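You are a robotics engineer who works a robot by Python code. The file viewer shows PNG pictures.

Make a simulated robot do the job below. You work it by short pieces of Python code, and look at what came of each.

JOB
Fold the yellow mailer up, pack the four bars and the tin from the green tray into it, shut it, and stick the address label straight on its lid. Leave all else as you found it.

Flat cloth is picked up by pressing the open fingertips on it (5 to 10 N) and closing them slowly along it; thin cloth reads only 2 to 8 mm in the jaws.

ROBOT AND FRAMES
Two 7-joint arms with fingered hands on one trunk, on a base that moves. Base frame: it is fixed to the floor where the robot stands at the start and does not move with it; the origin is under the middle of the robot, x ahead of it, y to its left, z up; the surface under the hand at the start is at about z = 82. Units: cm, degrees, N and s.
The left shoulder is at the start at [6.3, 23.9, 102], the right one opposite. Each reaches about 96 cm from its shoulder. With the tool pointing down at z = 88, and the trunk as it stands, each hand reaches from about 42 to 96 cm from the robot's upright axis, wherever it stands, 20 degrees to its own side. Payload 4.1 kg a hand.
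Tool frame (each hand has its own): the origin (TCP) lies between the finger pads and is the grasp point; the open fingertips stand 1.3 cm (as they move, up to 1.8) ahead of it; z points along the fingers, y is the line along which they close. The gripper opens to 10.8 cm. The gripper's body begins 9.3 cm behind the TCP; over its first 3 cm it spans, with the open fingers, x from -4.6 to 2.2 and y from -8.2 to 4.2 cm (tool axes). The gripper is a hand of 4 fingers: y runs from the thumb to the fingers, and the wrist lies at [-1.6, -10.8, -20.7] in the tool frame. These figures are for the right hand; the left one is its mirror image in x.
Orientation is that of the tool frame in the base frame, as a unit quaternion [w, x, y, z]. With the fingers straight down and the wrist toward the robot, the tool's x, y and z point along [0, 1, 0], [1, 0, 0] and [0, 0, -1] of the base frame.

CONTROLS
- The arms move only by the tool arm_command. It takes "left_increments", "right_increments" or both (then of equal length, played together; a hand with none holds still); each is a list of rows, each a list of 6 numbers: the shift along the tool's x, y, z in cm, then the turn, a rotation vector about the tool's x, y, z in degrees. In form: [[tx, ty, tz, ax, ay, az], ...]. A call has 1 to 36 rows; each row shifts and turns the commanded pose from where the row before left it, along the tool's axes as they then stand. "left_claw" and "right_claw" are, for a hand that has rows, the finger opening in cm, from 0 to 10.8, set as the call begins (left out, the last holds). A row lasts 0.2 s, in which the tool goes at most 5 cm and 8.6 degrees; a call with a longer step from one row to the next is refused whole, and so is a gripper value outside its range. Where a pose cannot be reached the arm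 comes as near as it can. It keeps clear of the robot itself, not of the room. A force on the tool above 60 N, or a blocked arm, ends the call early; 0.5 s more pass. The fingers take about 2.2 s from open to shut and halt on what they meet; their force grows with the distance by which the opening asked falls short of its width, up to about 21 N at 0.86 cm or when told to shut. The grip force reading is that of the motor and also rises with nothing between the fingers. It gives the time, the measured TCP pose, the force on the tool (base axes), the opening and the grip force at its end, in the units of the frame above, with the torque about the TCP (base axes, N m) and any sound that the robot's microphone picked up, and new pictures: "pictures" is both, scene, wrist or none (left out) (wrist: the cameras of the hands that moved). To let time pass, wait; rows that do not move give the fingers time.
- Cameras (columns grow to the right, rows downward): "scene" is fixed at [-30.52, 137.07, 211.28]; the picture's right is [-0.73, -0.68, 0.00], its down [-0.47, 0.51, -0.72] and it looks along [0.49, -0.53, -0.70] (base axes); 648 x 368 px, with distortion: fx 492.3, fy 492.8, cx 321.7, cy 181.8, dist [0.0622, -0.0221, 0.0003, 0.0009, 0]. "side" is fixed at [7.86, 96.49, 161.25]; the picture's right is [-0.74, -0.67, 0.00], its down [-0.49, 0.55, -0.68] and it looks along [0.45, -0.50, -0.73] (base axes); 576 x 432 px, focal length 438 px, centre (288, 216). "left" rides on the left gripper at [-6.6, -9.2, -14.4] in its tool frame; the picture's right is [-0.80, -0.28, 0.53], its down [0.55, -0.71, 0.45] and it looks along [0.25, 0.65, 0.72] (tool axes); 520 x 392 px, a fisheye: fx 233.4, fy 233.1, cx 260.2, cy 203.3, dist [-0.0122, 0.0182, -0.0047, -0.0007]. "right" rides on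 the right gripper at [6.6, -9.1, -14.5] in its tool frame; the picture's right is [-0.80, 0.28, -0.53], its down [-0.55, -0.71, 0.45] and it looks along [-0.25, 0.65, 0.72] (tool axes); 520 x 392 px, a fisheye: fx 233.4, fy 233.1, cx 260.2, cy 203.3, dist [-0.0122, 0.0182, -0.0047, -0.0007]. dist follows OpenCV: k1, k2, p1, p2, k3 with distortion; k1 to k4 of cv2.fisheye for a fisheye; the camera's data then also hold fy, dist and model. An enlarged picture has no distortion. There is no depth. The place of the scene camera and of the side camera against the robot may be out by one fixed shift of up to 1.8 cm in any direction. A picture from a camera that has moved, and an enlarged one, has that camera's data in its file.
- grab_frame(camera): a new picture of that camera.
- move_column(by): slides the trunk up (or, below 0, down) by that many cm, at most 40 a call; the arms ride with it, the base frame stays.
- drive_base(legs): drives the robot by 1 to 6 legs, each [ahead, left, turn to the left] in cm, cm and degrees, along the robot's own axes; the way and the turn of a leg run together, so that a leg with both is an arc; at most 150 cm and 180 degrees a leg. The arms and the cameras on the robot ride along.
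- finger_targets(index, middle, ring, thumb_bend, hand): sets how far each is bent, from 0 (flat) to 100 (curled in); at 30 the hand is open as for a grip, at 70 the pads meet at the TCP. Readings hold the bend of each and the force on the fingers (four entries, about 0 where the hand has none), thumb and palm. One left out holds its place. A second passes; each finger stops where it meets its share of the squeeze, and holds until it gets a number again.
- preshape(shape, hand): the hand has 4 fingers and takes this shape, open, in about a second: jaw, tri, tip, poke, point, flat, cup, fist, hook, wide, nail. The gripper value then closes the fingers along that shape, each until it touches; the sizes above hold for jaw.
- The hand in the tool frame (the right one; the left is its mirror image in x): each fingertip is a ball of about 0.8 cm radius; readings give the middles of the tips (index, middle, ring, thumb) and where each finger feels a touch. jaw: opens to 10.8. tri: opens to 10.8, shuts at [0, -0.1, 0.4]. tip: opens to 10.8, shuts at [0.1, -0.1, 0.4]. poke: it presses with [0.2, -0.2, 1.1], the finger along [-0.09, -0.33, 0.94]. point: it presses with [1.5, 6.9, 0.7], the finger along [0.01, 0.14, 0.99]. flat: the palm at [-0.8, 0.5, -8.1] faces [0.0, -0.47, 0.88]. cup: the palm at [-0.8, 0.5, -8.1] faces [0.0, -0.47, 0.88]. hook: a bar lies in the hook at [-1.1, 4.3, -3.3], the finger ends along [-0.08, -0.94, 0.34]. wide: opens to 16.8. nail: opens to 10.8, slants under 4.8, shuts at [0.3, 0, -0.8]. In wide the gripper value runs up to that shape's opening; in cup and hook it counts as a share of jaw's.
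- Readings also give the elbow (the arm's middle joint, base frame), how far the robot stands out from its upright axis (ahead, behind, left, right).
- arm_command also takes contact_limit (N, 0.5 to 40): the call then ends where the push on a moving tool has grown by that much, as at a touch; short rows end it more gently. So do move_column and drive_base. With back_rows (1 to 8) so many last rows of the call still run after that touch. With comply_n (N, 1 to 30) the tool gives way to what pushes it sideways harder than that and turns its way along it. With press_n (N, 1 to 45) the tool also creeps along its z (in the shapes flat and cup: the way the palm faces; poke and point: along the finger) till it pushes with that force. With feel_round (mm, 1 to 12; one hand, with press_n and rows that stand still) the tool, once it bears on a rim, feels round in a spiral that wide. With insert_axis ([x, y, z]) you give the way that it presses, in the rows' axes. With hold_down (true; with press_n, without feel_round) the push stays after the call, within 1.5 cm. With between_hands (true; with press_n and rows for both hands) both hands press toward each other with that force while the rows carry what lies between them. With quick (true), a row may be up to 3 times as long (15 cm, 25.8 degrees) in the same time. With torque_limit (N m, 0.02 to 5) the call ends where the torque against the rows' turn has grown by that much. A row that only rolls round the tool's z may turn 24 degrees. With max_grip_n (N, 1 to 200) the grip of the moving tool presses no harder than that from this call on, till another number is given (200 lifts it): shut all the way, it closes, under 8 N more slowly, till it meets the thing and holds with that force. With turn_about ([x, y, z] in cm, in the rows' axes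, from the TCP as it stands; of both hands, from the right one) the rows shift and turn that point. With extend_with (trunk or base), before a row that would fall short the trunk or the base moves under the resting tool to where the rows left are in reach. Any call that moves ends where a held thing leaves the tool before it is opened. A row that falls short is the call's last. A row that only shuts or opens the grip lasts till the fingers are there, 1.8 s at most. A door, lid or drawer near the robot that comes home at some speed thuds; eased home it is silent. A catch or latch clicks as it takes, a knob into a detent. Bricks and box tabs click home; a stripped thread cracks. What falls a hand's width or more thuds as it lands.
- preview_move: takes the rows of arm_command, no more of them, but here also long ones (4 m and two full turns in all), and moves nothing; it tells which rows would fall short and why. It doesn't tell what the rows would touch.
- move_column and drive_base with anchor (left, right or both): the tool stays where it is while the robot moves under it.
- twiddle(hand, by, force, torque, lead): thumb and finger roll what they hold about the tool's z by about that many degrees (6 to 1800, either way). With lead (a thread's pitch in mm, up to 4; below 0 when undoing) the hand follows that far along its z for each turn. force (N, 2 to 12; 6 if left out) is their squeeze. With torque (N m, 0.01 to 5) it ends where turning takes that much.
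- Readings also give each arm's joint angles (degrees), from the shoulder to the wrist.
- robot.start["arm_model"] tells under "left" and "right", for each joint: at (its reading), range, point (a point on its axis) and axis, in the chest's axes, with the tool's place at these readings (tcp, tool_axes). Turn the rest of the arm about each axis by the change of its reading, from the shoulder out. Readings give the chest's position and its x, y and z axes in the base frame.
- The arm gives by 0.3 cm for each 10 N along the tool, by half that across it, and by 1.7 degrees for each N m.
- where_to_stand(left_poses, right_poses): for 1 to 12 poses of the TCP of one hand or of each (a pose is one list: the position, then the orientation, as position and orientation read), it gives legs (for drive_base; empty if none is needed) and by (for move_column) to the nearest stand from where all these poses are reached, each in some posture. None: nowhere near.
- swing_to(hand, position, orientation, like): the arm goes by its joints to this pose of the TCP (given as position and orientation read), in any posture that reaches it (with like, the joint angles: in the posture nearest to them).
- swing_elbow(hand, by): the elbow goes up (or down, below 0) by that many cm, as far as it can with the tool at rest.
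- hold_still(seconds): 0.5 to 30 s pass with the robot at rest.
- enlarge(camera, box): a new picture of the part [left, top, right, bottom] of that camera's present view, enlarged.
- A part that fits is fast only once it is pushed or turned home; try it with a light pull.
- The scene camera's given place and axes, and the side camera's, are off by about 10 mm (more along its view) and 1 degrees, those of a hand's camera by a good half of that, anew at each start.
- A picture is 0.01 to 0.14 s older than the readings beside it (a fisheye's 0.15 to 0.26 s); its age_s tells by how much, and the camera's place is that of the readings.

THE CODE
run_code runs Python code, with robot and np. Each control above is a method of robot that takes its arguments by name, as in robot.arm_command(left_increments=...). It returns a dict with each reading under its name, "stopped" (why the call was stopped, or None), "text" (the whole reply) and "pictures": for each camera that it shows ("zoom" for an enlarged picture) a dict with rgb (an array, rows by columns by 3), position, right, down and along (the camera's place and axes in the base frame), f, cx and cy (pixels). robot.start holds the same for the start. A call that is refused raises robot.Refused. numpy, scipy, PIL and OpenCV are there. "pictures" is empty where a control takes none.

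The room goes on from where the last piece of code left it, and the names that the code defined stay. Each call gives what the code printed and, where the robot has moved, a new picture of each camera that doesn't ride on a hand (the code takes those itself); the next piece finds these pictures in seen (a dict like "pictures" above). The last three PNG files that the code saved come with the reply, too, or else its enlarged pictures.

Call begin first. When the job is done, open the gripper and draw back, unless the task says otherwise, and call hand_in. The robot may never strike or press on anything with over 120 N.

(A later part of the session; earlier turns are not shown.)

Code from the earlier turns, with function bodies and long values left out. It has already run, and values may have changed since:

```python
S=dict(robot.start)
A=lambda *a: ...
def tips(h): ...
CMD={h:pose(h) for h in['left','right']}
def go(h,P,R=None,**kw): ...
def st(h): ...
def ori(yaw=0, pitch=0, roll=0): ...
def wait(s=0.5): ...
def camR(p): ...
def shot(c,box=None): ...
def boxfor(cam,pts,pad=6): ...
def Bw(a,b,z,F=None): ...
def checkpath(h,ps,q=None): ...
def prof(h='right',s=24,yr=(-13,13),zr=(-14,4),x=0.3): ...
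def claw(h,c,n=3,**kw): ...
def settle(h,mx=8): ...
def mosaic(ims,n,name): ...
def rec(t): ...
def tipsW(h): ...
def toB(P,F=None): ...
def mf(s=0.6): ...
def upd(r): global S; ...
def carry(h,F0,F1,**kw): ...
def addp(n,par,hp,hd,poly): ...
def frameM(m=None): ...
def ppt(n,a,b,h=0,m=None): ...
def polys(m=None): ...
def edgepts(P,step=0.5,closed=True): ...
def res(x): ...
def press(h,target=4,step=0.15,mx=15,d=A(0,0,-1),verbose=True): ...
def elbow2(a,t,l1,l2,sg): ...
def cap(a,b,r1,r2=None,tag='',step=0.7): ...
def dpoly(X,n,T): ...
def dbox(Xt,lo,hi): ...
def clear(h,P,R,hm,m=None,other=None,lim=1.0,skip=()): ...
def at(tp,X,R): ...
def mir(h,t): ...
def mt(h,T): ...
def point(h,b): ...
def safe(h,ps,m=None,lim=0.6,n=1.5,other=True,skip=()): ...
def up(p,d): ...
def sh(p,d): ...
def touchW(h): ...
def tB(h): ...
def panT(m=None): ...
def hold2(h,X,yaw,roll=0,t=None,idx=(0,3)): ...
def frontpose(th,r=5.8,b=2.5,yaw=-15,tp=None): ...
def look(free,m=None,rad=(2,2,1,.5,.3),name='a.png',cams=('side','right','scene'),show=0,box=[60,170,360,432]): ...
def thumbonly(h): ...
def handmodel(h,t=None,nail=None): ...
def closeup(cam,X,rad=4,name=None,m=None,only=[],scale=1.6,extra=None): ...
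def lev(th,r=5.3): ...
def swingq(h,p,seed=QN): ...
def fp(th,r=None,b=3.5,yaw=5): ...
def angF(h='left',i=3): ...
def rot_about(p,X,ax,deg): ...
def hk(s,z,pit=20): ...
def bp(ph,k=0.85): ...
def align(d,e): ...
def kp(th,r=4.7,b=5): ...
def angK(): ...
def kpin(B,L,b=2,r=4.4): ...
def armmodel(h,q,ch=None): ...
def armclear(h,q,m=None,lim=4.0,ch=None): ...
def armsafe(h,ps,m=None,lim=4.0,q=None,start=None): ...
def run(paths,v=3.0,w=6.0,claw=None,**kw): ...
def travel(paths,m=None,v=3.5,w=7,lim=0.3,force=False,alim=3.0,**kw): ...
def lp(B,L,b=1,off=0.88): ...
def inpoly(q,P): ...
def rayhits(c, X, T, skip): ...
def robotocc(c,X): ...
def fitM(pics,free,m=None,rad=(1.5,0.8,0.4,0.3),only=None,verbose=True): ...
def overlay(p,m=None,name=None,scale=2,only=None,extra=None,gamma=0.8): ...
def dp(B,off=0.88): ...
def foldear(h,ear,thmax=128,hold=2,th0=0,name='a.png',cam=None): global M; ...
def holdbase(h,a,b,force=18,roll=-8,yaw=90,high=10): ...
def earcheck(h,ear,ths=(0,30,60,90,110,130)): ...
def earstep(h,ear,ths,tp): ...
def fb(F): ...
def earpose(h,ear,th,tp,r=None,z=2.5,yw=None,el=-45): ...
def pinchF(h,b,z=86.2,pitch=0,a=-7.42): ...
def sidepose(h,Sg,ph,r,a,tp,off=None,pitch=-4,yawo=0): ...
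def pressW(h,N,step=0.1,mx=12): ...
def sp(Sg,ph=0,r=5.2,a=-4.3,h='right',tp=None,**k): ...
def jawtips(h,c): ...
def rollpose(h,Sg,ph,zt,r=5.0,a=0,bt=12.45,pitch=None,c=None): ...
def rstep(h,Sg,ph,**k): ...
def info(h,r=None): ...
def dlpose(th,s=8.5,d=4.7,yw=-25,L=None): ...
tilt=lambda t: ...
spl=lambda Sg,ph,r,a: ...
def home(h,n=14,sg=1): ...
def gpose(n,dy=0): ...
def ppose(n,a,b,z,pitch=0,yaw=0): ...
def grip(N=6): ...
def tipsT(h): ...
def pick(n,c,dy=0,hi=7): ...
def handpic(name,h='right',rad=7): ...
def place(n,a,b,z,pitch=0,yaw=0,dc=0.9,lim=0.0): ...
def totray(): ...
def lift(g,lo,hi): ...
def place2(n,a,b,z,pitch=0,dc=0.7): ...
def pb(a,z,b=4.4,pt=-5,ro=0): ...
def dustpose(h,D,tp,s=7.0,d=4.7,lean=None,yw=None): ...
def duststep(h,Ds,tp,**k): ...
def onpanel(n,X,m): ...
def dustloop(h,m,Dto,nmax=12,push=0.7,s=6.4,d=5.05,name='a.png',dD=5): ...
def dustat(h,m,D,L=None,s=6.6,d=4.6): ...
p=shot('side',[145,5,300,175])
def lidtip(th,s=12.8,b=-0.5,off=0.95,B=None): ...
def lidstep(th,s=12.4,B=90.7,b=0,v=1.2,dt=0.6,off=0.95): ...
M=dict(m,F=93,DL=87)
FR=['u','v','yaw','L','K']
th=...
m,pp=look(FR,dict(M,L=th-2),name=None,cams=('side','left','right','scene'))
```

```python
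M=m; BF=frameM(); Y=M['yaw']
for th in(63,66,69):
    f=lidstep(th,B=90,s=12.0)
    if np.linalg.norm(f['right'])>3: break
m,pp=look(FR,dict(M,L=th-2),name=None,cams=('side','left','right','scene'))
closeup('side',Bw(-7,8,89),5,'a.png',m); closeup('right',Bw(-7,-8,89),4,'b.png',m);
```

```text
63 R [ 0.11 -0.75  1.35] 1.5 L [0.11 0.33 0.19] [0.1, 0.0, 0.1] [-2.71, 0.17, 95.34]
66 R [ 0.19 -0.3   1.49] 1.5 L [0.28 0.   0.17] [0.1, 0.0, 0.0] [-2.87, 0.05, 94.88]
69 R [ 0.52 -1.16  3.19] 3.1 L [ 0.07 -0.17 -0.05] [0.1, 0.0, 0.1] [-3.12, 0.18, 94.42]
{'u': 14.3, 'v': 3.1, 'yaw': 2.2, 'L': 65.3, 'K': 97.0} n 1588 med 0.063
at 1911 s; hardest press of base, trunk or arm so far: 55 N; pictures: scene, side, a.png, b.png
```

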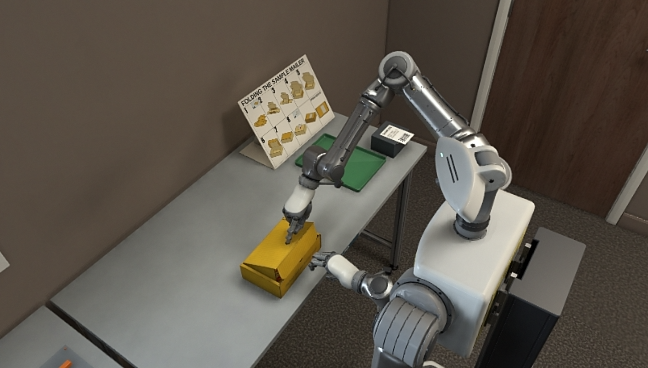

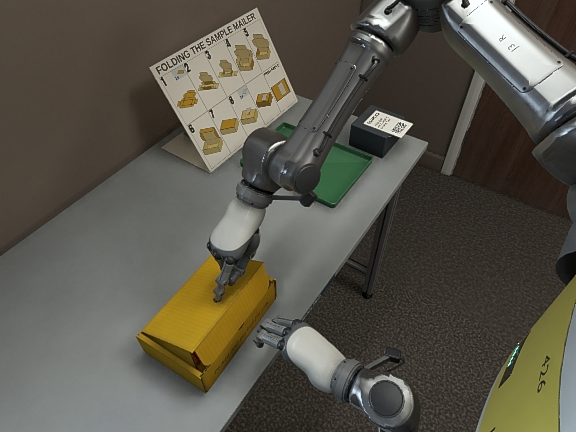

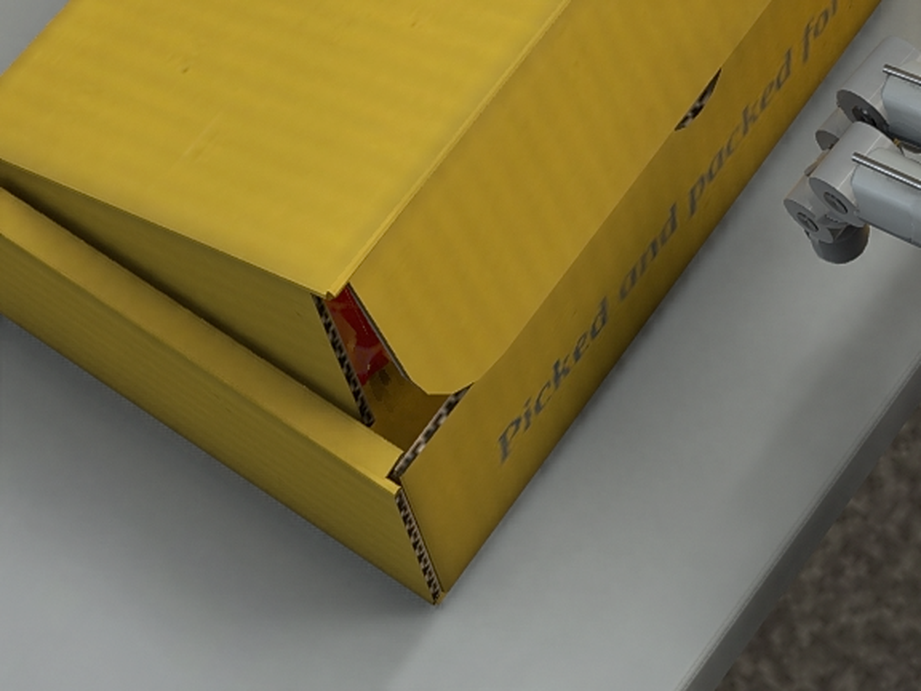

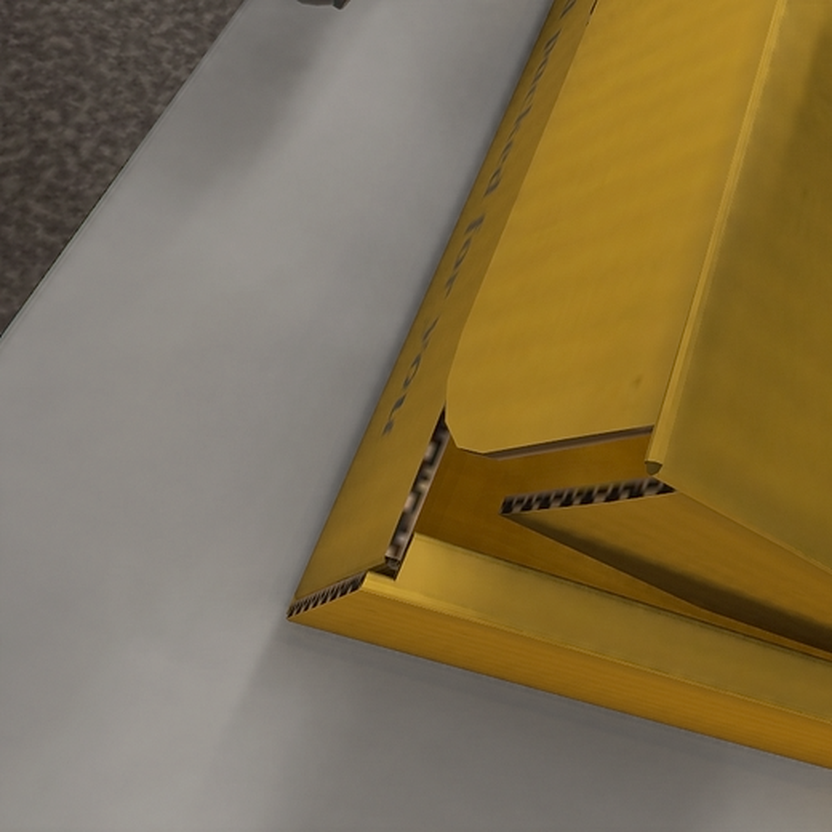

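```python
M=m; BF=frameM(); Y=M['yaw']
closeup('side',Bw(-7.2,0,89),1.6,'a.png',m); closeup('right',Bw(-7.2,-9,89.2),1.7,'b.png',m); closeup('side',Bw(-7.2,9.3,89.2),1.8,'c.png',m)
print(mf(1),S['right_finger forces'])
```

```text
{'left': array([ 0.16,  0.47, -0.07]), 'right': array([ 0.46, -0.96,  3.34])} [3.1, 0.1, 0.0, 0.1, 0.0, 0.0]
at 1912 s; hardest press of base, trunk or arm so far: 55 N; pictures: scene, side, a.png, b.png, c.png
```

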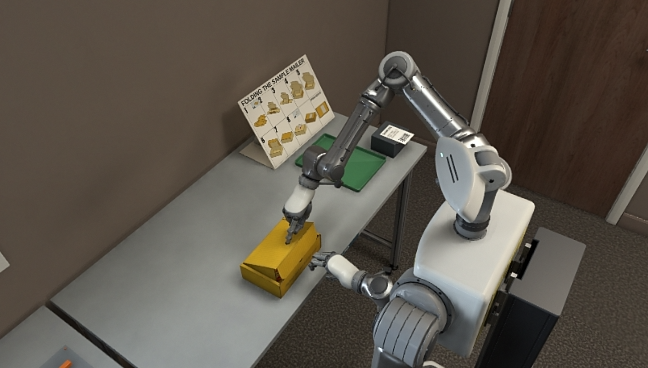

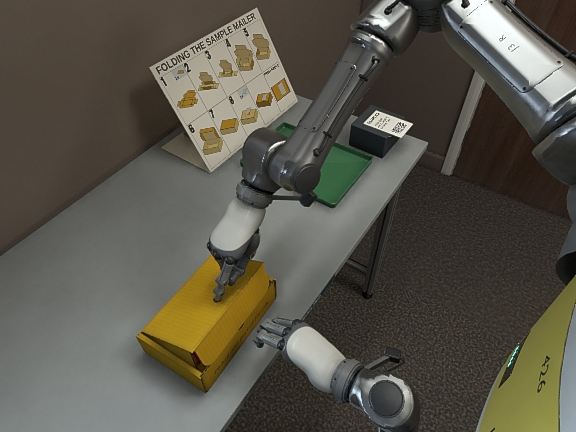

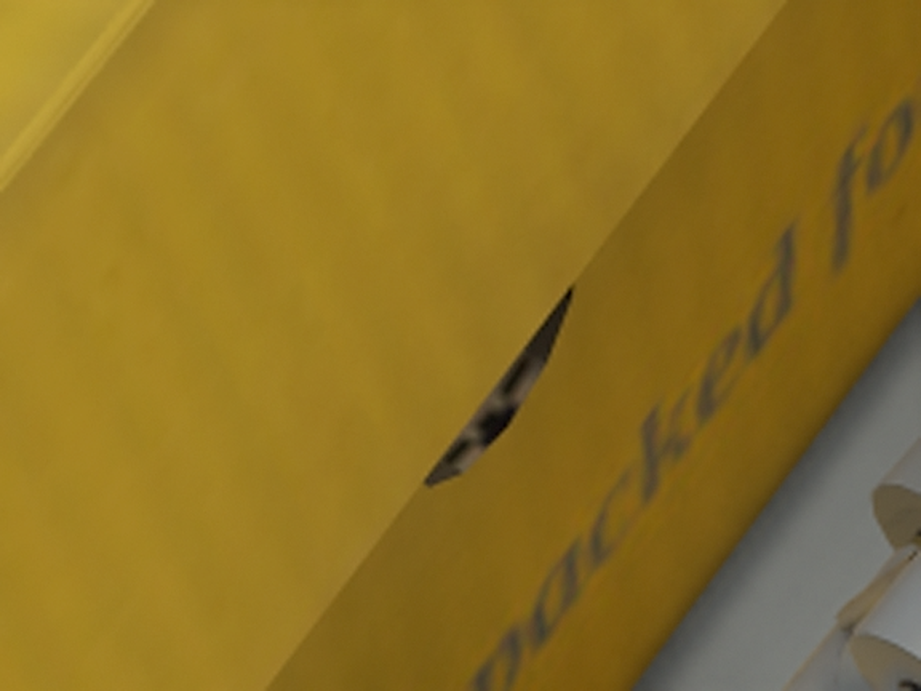

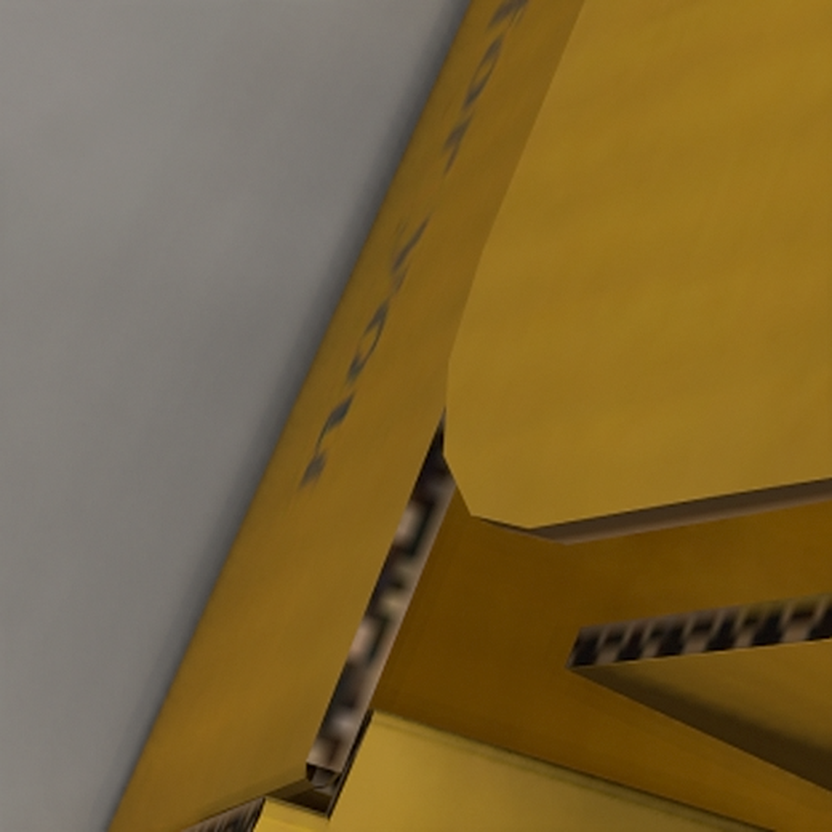

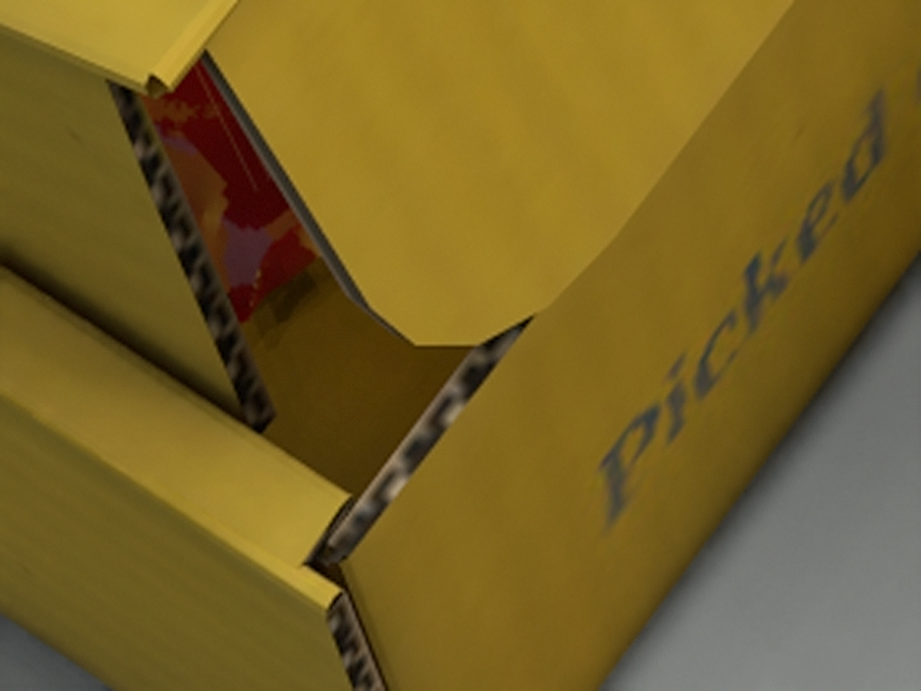

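```python
for k in range(8):
    f=mf(2.0)['right']; print(k,f,S['right_finger forces'][0],np.round(toB(tipsW('right'))[0],2))
    if f[2]<2.0: break
    if f[2]<4.3: go('right',CMD['right'][0]+A(0,0,-0.12),v=0.5)
m,pp=look(FR+['F'],M,name=None,cams=('side','left','right','scene'))
closeup('right',Bw(-7.2,-9,89.2),2.2,'b.png',m); closeup('side',Bw(-7.2,9.3,89.2),2.5,'c.png',m);
```

```text
0 [ 0.73 -0.84  2.94] 3.2 [-2.830e+00  3.000e-02  9.442e+01]
1 [ 0.83 -1.6   4.35] 4.1 [-2.86e+00  4.00e-02  9.44e+01]
2 [ 0.62 -1.48  4.01] 4.1 [-2.86e+00  4.00e-02  9.44e+01]
3 [ 0.55 -2.21  5.9 ] 5.5 [-2.720e+00  3.000e-02  9.447e+01]
4 [ 0.4  -2.07  5.84] 5.5 [-2.720e+00  3.000e-02  9.447e+01]
5 [ 0.59 -1.82  5.8 ] 5.4 [-2.730e+00  4.000e-02  9.447e+01]
6 [ 0.49 -1.6   5.59] 5.3 [-2.730e+00  4.000e-02  9.447e+01]
7 [ 0.59 -1.87  5.61] 5.4 [-2.730e+00  4.000e-02  9.447e+01]
{'u': 14.3, 'v': 3.2, 'yaw': 2.2, 'L': 65.2, 'K': 96.4, 'F': 92.2} n 1581 med 0.063
at 1928 s; hardest press of base, trunk or arm so far: 55 N; pictures: scene, side, b.png, c.png
```

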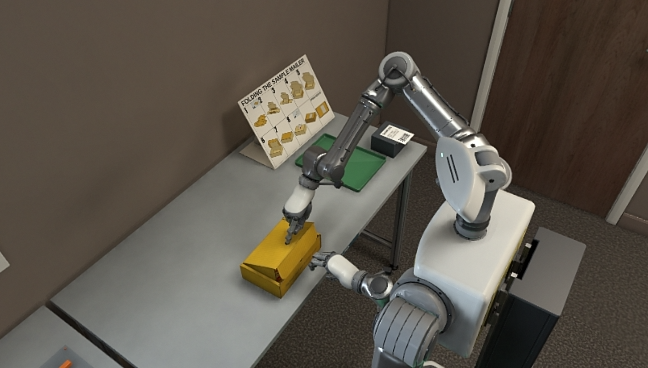

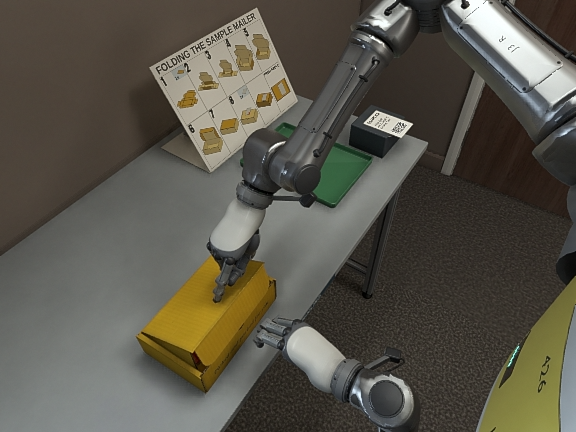

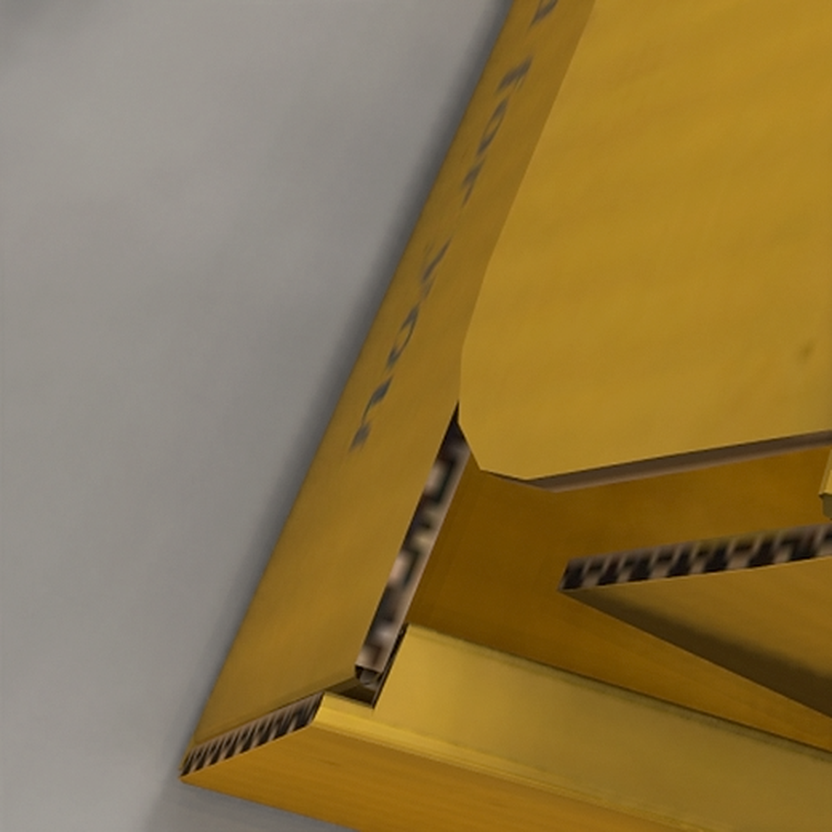

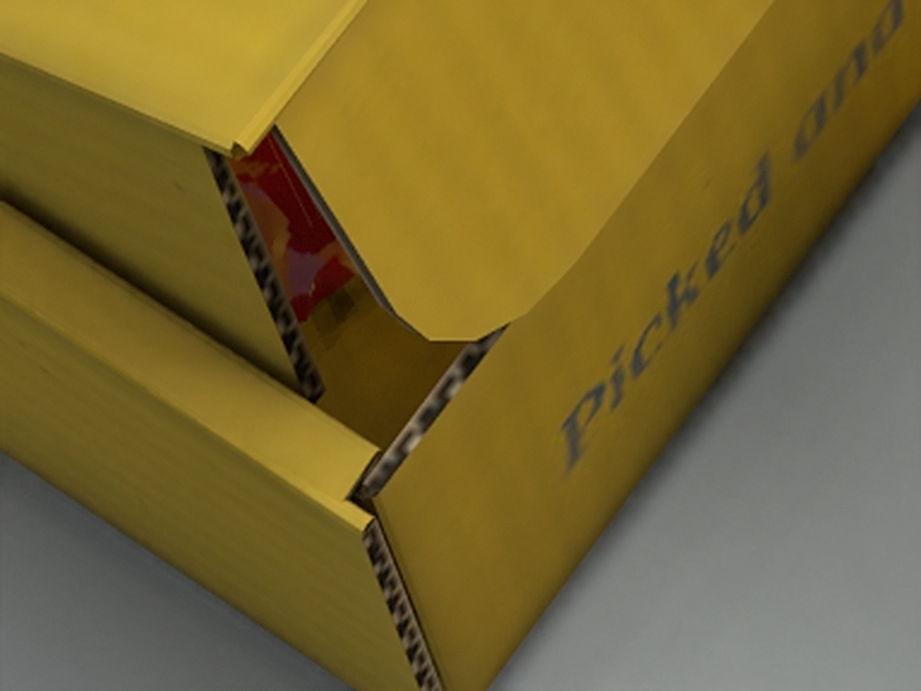

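```python
M=dict(m,F=92.5); BF=frameM(); Y=M['yaw']
go('right',CMD['right'][0]+A(0,0,0.5),v=0.6)
for th in(62,57,53,50):
    f=lidstep(th,B=90,s=12.0)
RL=ori(Y,40); tl=A(-1.3,10.45,-2.7)
p1=at(tl,Bw(-13,1.5,95),RL)
print(np.round(toB(p1[0]),1),np.round(toB(CMD['left'][0]),1))
travel({'left':[p1]},dict(M,L=48))
tl=point('left',0); print(tips('left'),S['left_finger bend'] if 'left_finger bend' in S else '')
m,pp=look(FR,dict(M,L=48),name='a.png',cams=('side','left','right','scene'))
st('left')
```

```text
62 R [0.18 0.04 0.24] 0.5 L [ 0.13 -0.45  0.11] [0.0, 0.1, 0.1] [-2.52, 0.16, 95.69]
57 R [ 0.19  0.04 -0.08] 0.1 L [-0.04 -0.01 -0.07] [0.0, 0.1, 0.0] [-1.85, 0.1, 96.53]
53 R [-0.09 -0.01  0.37] 0.0 L [-0.66 -0.06 -0.2 ] [0.0, 0.0, 0.0] [-1.4, 0.16, 97.09]
50 R [-0.23 -0.17  0.4 ] 0.0 L [0.08 0.12 0.07] [0.0, 0.0, 0.0] [-0.96, 0.09, 97.5]
[-19.3   2.8  86.2] [-14.8  -1.3  87.1]
[[-1.2  10.38 -2.69]
 [ 1.07 -0.84 -5.66]
 [ 2.71 -0.96 -6.72]
 [-1.13  3.49 -2.88]] 
{'u': 14.3, 'v': 3.2, 'yaw': 2.2, 'L': 52.5, 'K': 97.6} n 1701 med 0.063
left uvz [-5.04  5.25 86.06] err [ 0.05  0.05 -0.15] F [-0.3  0.7 -0.6] ff [0.0, 0.1, 0.0, 0.0, 0.0, 0.0] q [-7, 16, -67, 118, -73, -72, 75]
at 1940 s; hardest press of base, trunk or arm so far: 55 N; pictures: scene, side, a.png
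```

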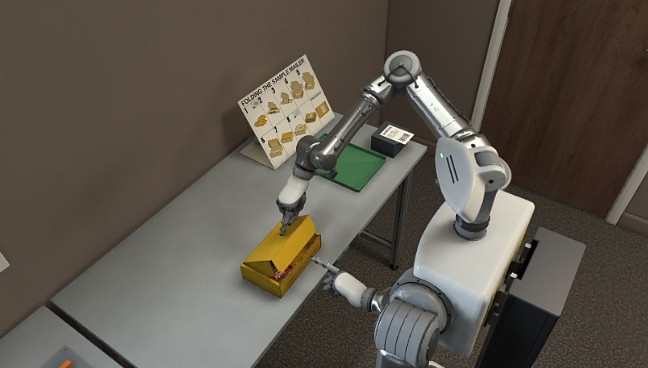

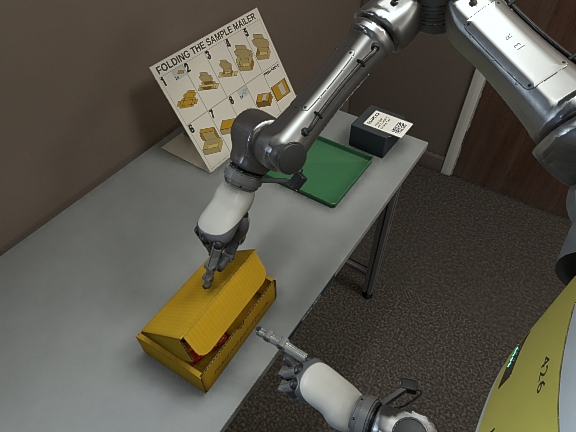

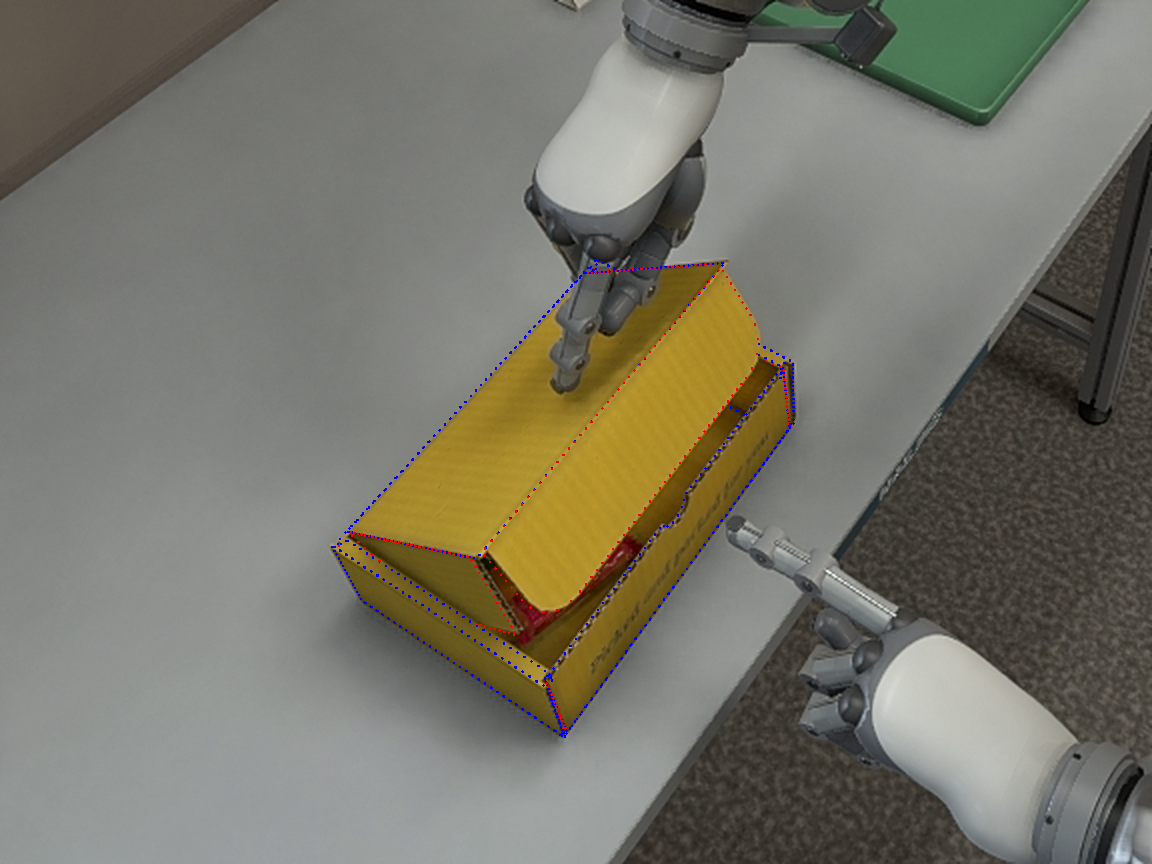

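```python
M=m; BF=frameM(); Y=M['yaw']
def ktip(m,d=6.2,b=0,off=0): return ppt('K',28.75+d,b,off,m)
print(np.round(toB(ktip(M)),2))
RL=ori(Y,38)
pa=at(tl,Bw(-11,0.5,91.6),RL); pb=at(tl,Bw(-5.4,0.5,91.3),RL)
print(clear('left',*pb,handmodel('left'),M,None,2.0), armsafe('left',[pa,pb],M,6))
travel({'left':[pa,pb]},M,v=2)
st('left'); print(np.round(toB(tipsW('left')),2).tolist())
f=lidstep(53.5,B=90,s=12.3)
p=shot('left'); overlay(p,M,'a.png',2); closeup('side',Bw(-7,2,91),6,'b.png',M);
```

```text
[-7.13  0.   92.54]
{'F:idx': 1.8, 'F:idxtip': 1.8, 'K:idx': -0.1, 'K:idxtip': -0.0} {}
NOT CLEAR left {'K:idxtip': -0.0, 'K:idx': -0.1} {}
Traceback (most recent call last):
  File "code188", line 7, in <module>
    travel({'left':[pa,pb]},M,v=2)
    ~~~~~~^^^^^^^^^^^^^^^^^^^^^^^^
  File "code65", line 49, in travel
    if not force or any(k.split(':')[0] in OBS for k in s2): raise RuntimeError('not clear')
                                                             ^^^^^^^^^^^^^^^^^^^^^^^^^^^^^^^
RuntimeError: not clear
at 1940 s; hardest press of base, trunk or arm so far: 55 N; pictures: none, as the robot has not moved
```

```python
pa=at(tl,Bw(-11,0.2,91.0),RL); pb=at(tl,Bw(-5.4,0.2,90.6),RL)
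print(clear('left',*pb,handmodel('left'),M,None,2.5), armsafe('left',[pa,pb],M,6))
travel({'left':[pa,pb]},M,v=2)
st('left'); print(np.round(toB(tipsW('left')),2).tolist())
f=lidstep(53.5,B=90,s=12.3)
p=shot('left'); overlay(p,M,'a.png',2); closeup('side',Bw(-7,2,91),6,'b.png',M);
```

```text
{'table:thb': 2.0, 'table:mid': 2.0, 'table:thbtip': 2.1, 'table:midtip': 2.1, 'F:idx': 1.2, 'F:idxtip': 1.2, 'K:idx': 0.6, 'K:idxtip': 0.7} {}
left uvz [ 2.56  4.09 82.12] err [ 0.25 -0.03  0.03] F [ 0.9 -0.5 -0.3] ff [0.0, 0.1, 0.0, 0.0, 0.0, 0.1] q [1, 13, -62, 106, -65, -68, 78]
[[-5.17, 0.21, 90.65], [-15.84, 2.4, 86.05], [-16.6, 4.03, 86.81], [-10.7, 0.24, 86.54]]
53.5 R [-0.42 -0.47 -0.01] 0.0 L [ 0.23 -0.47  0.24] [0.1, 0.1, 0.1] [-1.68, 0.02, 97.12]
at 1943 s; hardest press of base, trunk or arm so far: 55 N; pictures: scene, side, a.png, b.png
```

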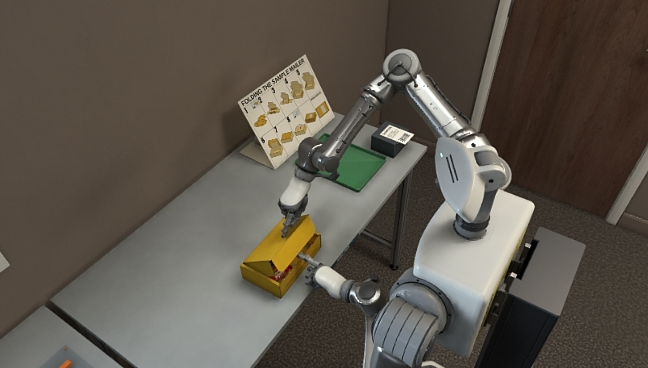

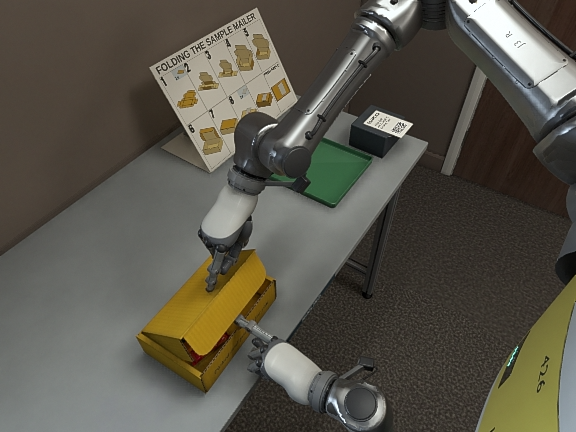

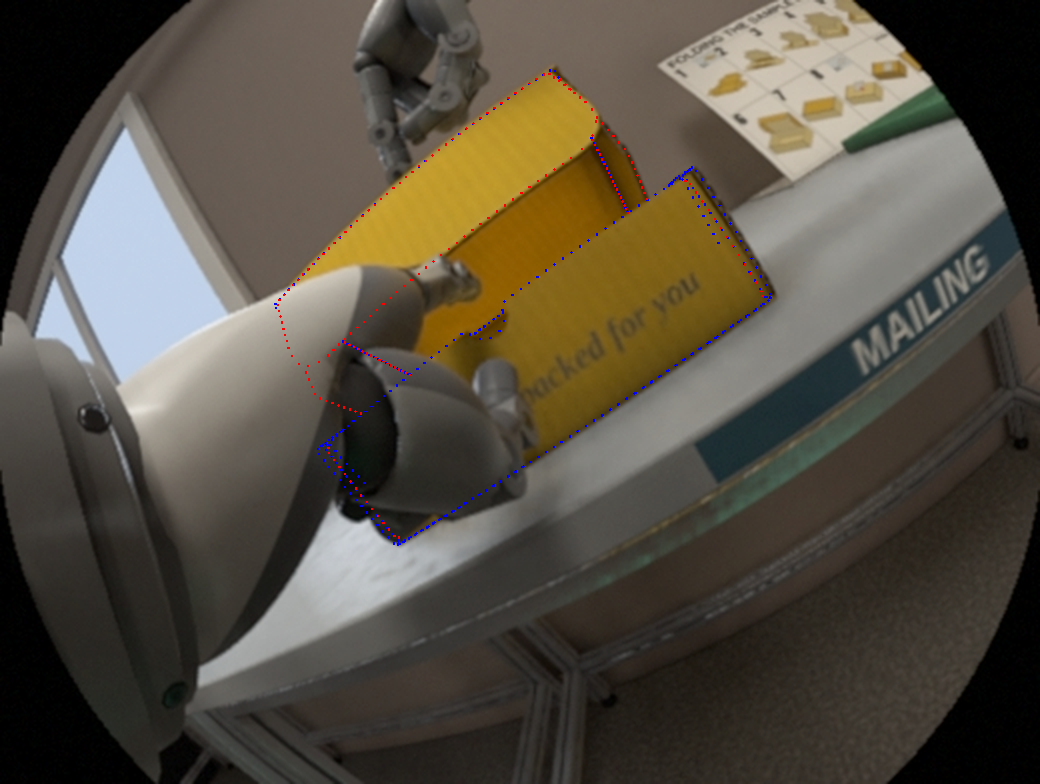

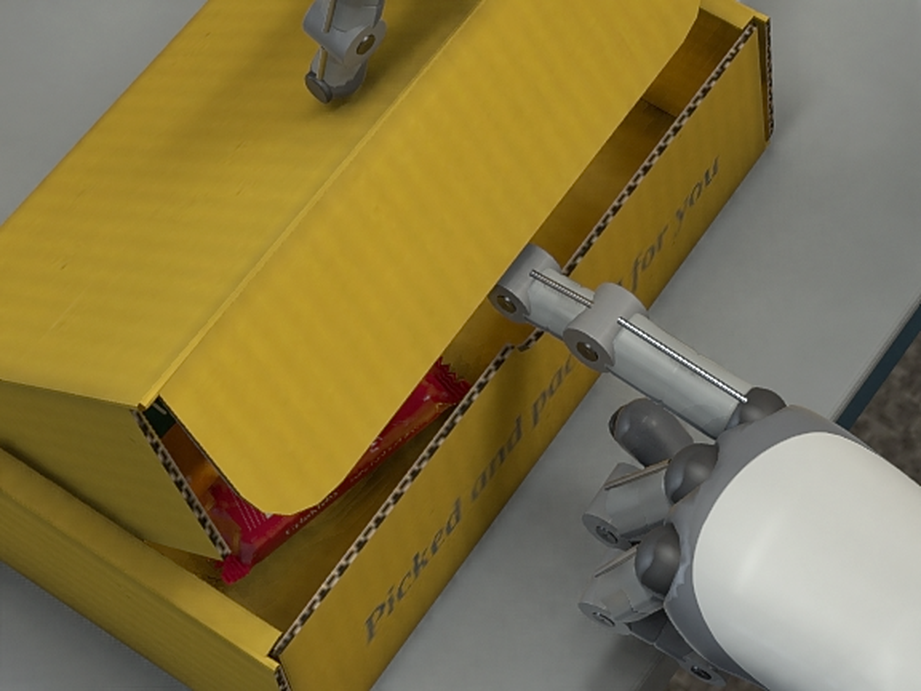

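```python
def kunder(K,th=52,pitch=38,ins=1.7,m=None):
    mm=dict(m or M,L=th,B=90,K=K); X=ktip(mm,6.2,0.2,0.1)
    R=ori(Y,pitch); e=np.radians(pitch-40)
    X=X+Bw(ins*np.cos(e)+0.85*np.sin(e),0,ins*np.sin(e)-0.85*np.cos(e))-Bw(0,0,0)
    return at(tl,X,R)
f=lidstep(54.5,B=90,s=12.3)
for K,pt in[(97,40),(91,43),(85,46),(79,49)]:
    run({'left':[kunder(K,52.5,pt)]},v=0.8,w=3); f=mf(0.6)
    print(K,'L',f['left'],S['left_finger forces'][0],np.round(toB(tipsW('left'))[0],2).tolist(),'R',f['right'],S['right_finger forces'][0],np.round(toB(tipsW('right'))[0],2).tolist())
    if np.linalg.norm(f['left'])>5: break
m,pp=look(FR,dict(M,K=K+3),name='a.png',cams=('side','left','right','scene'))
overlay(pp[2],m,'b.png',2);
```

```text
54.5 R [0.64 0.15 0.45] 0.5 L [ 0.09 -0.15  0.13] [0.1, 0.0, 0.0] [-1.8, 0.29, 97.19]
97 L [-0.99  0.95 -2.92] 3.2 [-5.53, -0.13, 91.6] R [ 1.77 -1.1   3.45] 4.0 [-1.47, 0.15, 97.28]
91 L [-0.09 -0.58 -0.91] 1.7 [-6.13, 0.5, 92.62] R [ 0.69 -0.05  1.57] 2.2 [-1.89, 0.21, 97.17]
85 L [-0.19 -0.31 -1.1 ] 0.4 [-6.32, 0.37, 92.65] R [0.53 0.24 2.09] 1.1 [-1.86, 0.21, 97.21]
79 L [-0.58  0.19 -1.22] 2.2 [-6.77, 0.15, 92.76] R [0.49 0.22 1.55] 2.7 [-1.72, 0.23, 97.08]
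{'u': 14.1, 'v': 3.3, 'yaw': 1.6, 'L': 51.6, 'K': 84.4} n 1501 med 0.063
at 1950 s; hardest press of base, trunk or arm so far: 55 N; pictures: scene, side, a.png, b.png
```

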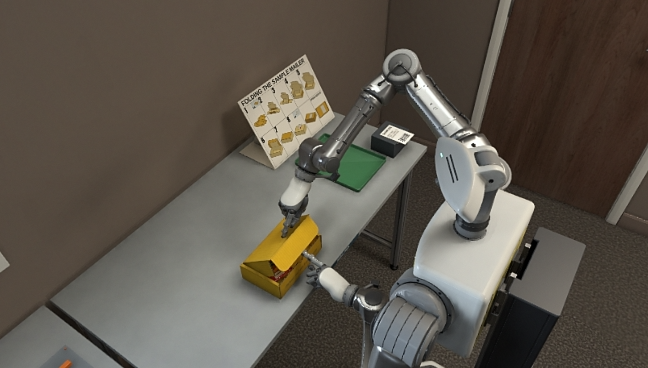

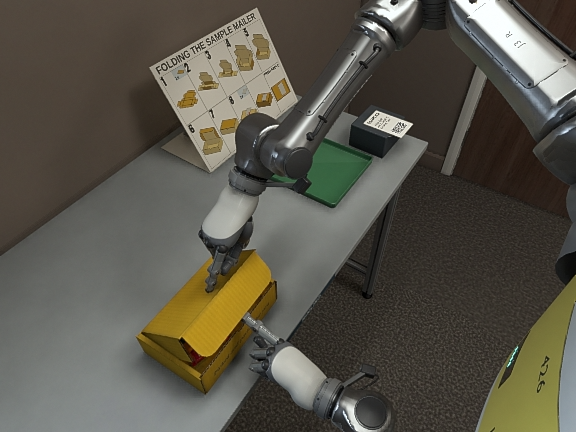

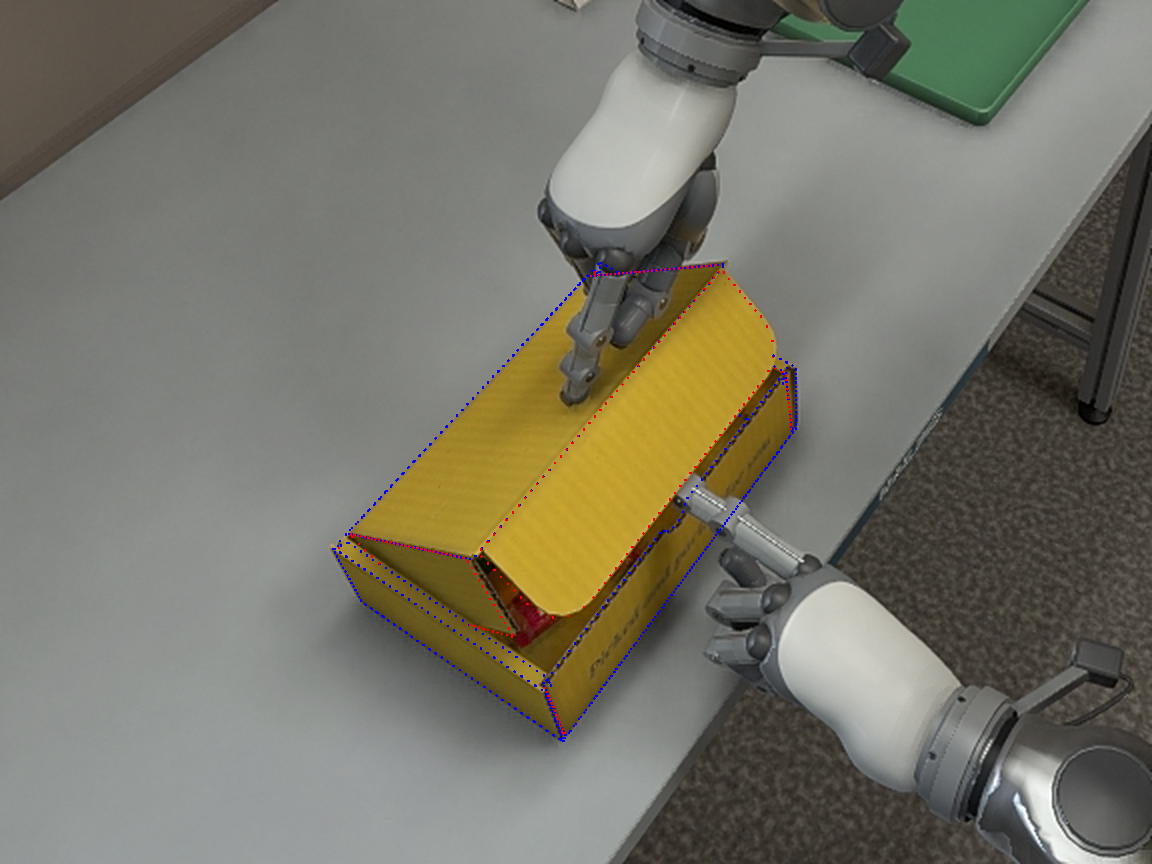

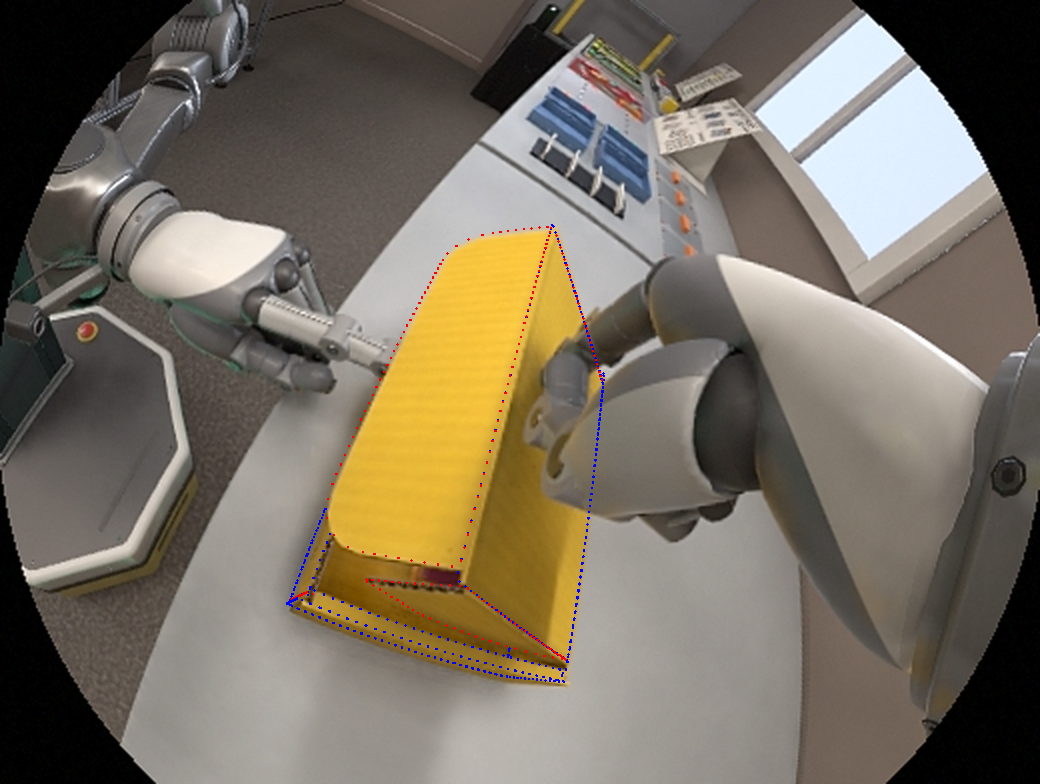

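```python
M=m; BF=frameM(); Y=M['yaw']
for K,pt in[(74,50),(68,51),(62,52),(57,52)]:
    run({'left':[kunder(K,52,pt,ins=1.6)]},v=0.8,w=3); f=mf(0.6)
    print(K,'L',f['left'],S['left_finger forces'][0],np.round(toB(tipsW('left'))[0],2).tolist(),'R',f['right'],S['right_finger forces'][0],np.round(toB(tipsW('right'))[0],2).tolist())
    if np.linalg.norm(f['left'])>5: break
m,pp=look(FR,dict(M,K=K+3),name='a.png',cams=('side','left','right','scene'))
overlay(pp[2],m,'b.png',2);
```

```text
74 L [ 0.14  0.4  -1.66] 0.6 [-7.14, -0.14, 93.51] R [ 0.41 -0.1   2.13] 1.3 [-1.69, 0.04, 97.28]
68 L [-0.62 -0.27 -2.16] 1.9 [-7.56, 0.38, 94.29] R [0.98 0.09 2.95] 3.0 [-1.67, 0.19, 97.26]
62 L [ 0.14 -0.5  -1.53] 1.5 [-7.86, 0.68, 95.39] R [0.38 0.48 2.85] 2.2 [-1.61, 0.26, 97.19]
57 L [ 0.37 -0.36 -1.32] 1.4 [-8.1, 0.09, 96.33] R [0.32 0.1  1.94] 1.8 [-1.64, 0.19, 97.08]
{'u': 13.6, 'v': 3.4, 'yaw': 1.6, 'L': 50.2, 'K': 56.5} n 1470 med 0.065
at 1956 s; hardest press of base, trunk or arm so far: 55 N; pictures: scene, side, a.png, b.png
```

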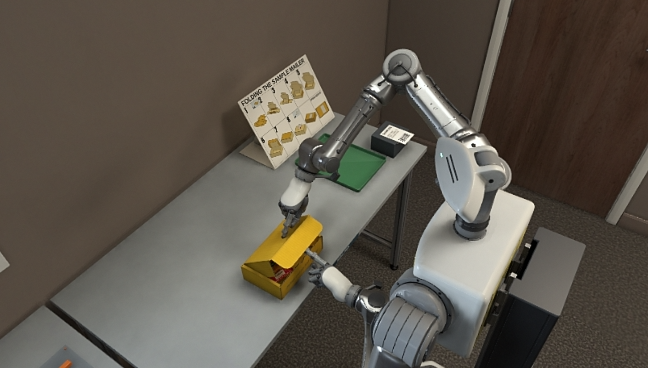

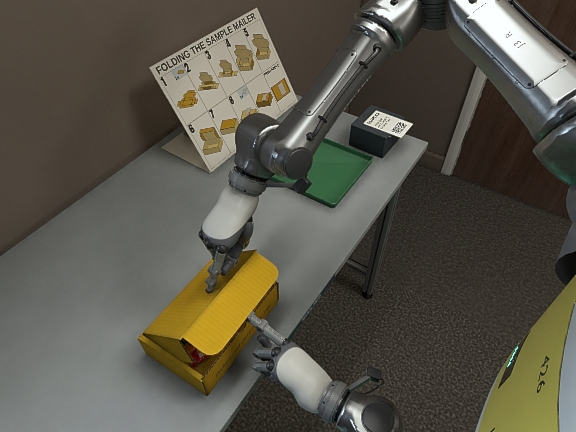

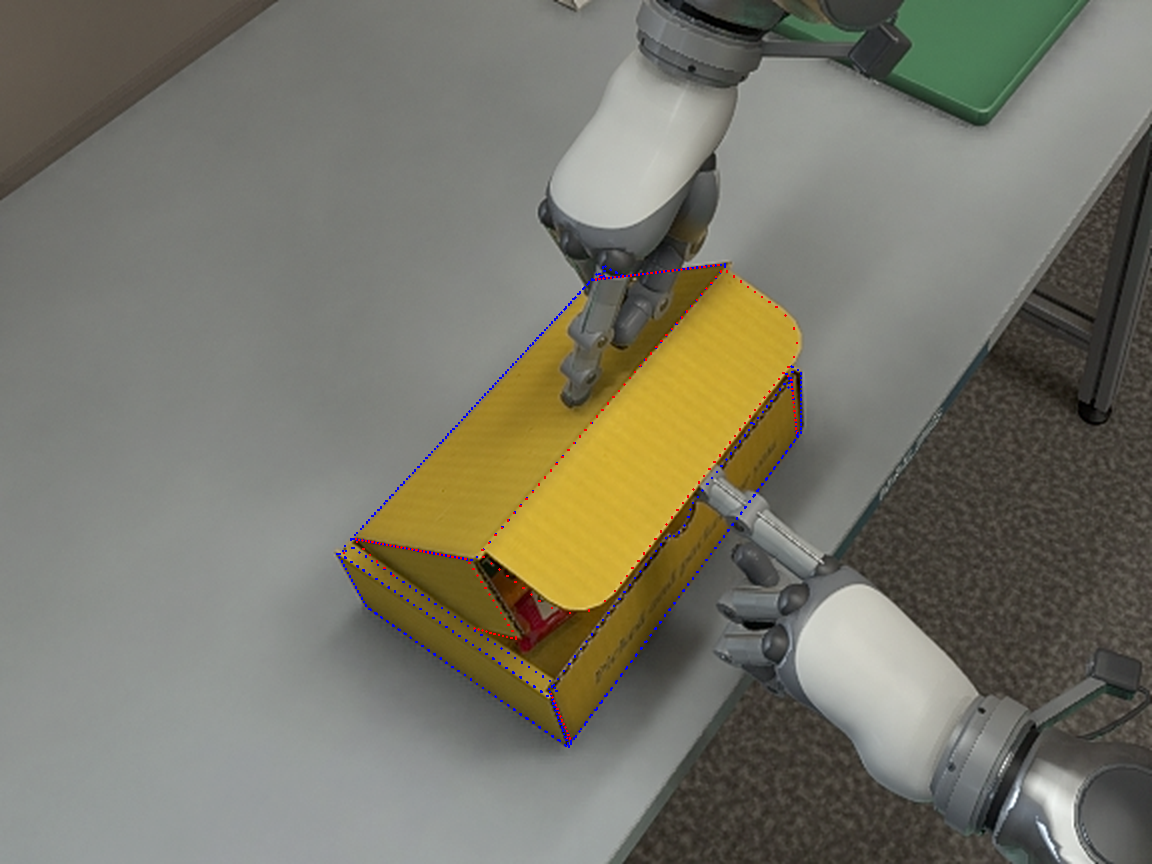

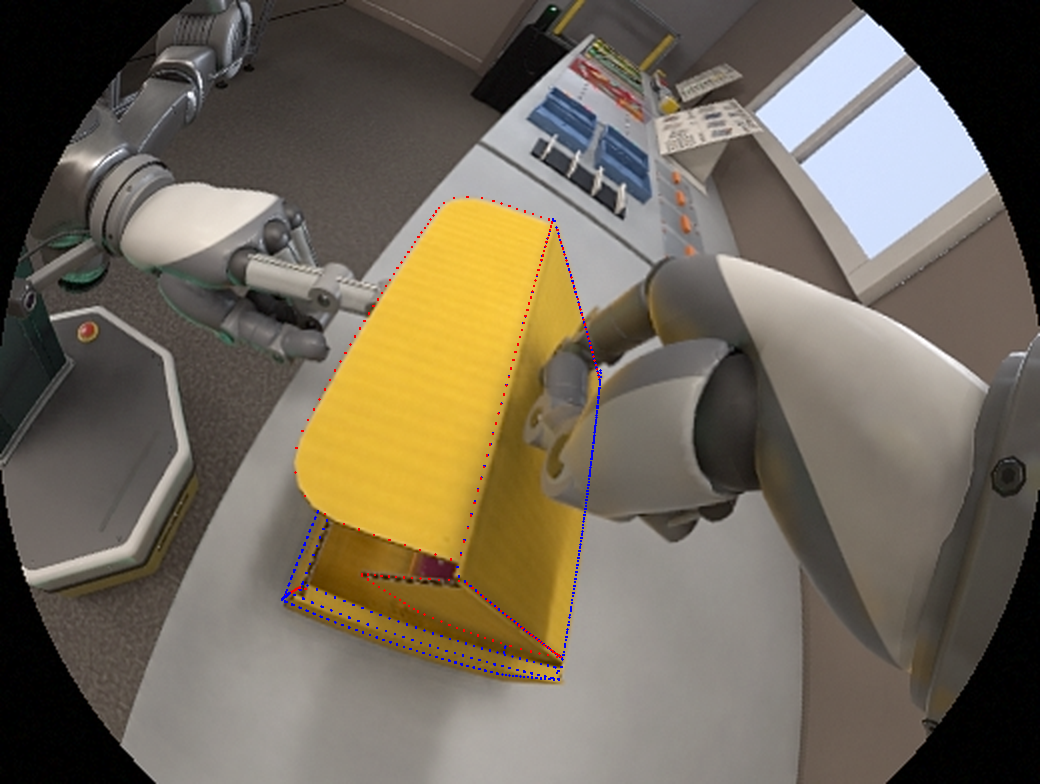

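```python
M=m; BF=frameM(); Y=M['yaw']
run({'left':[kunder(68,51,50,ins=1.5),kunder(80,51,46,ins=1.5),kunder(92,52,40,ins=0.5),at(tl,Bw(-12.5,0.2,92),ori(Y,38))]},v=1.5,w=5)
go('right',CMD['right'][0]+Bw(0.8,0,1.2)-Bw(0,0,0),v=1)
wait(5)
m,pp=look(FR,dict(M,K=70),name='a.png',cams=('side','left','right','scene'))
overlay(pp[2],m,'b.png',2);
```

```text
{'u': 13.5, 'v': 3.3, 'yaw': 2.0, 'L': 50.8, 'K': 71.5} n 1622 med 0.076
at 1964 s; hardest press of base, trunk or arm so far: 55 N; pictures: scene, side, a.png, b.png
```

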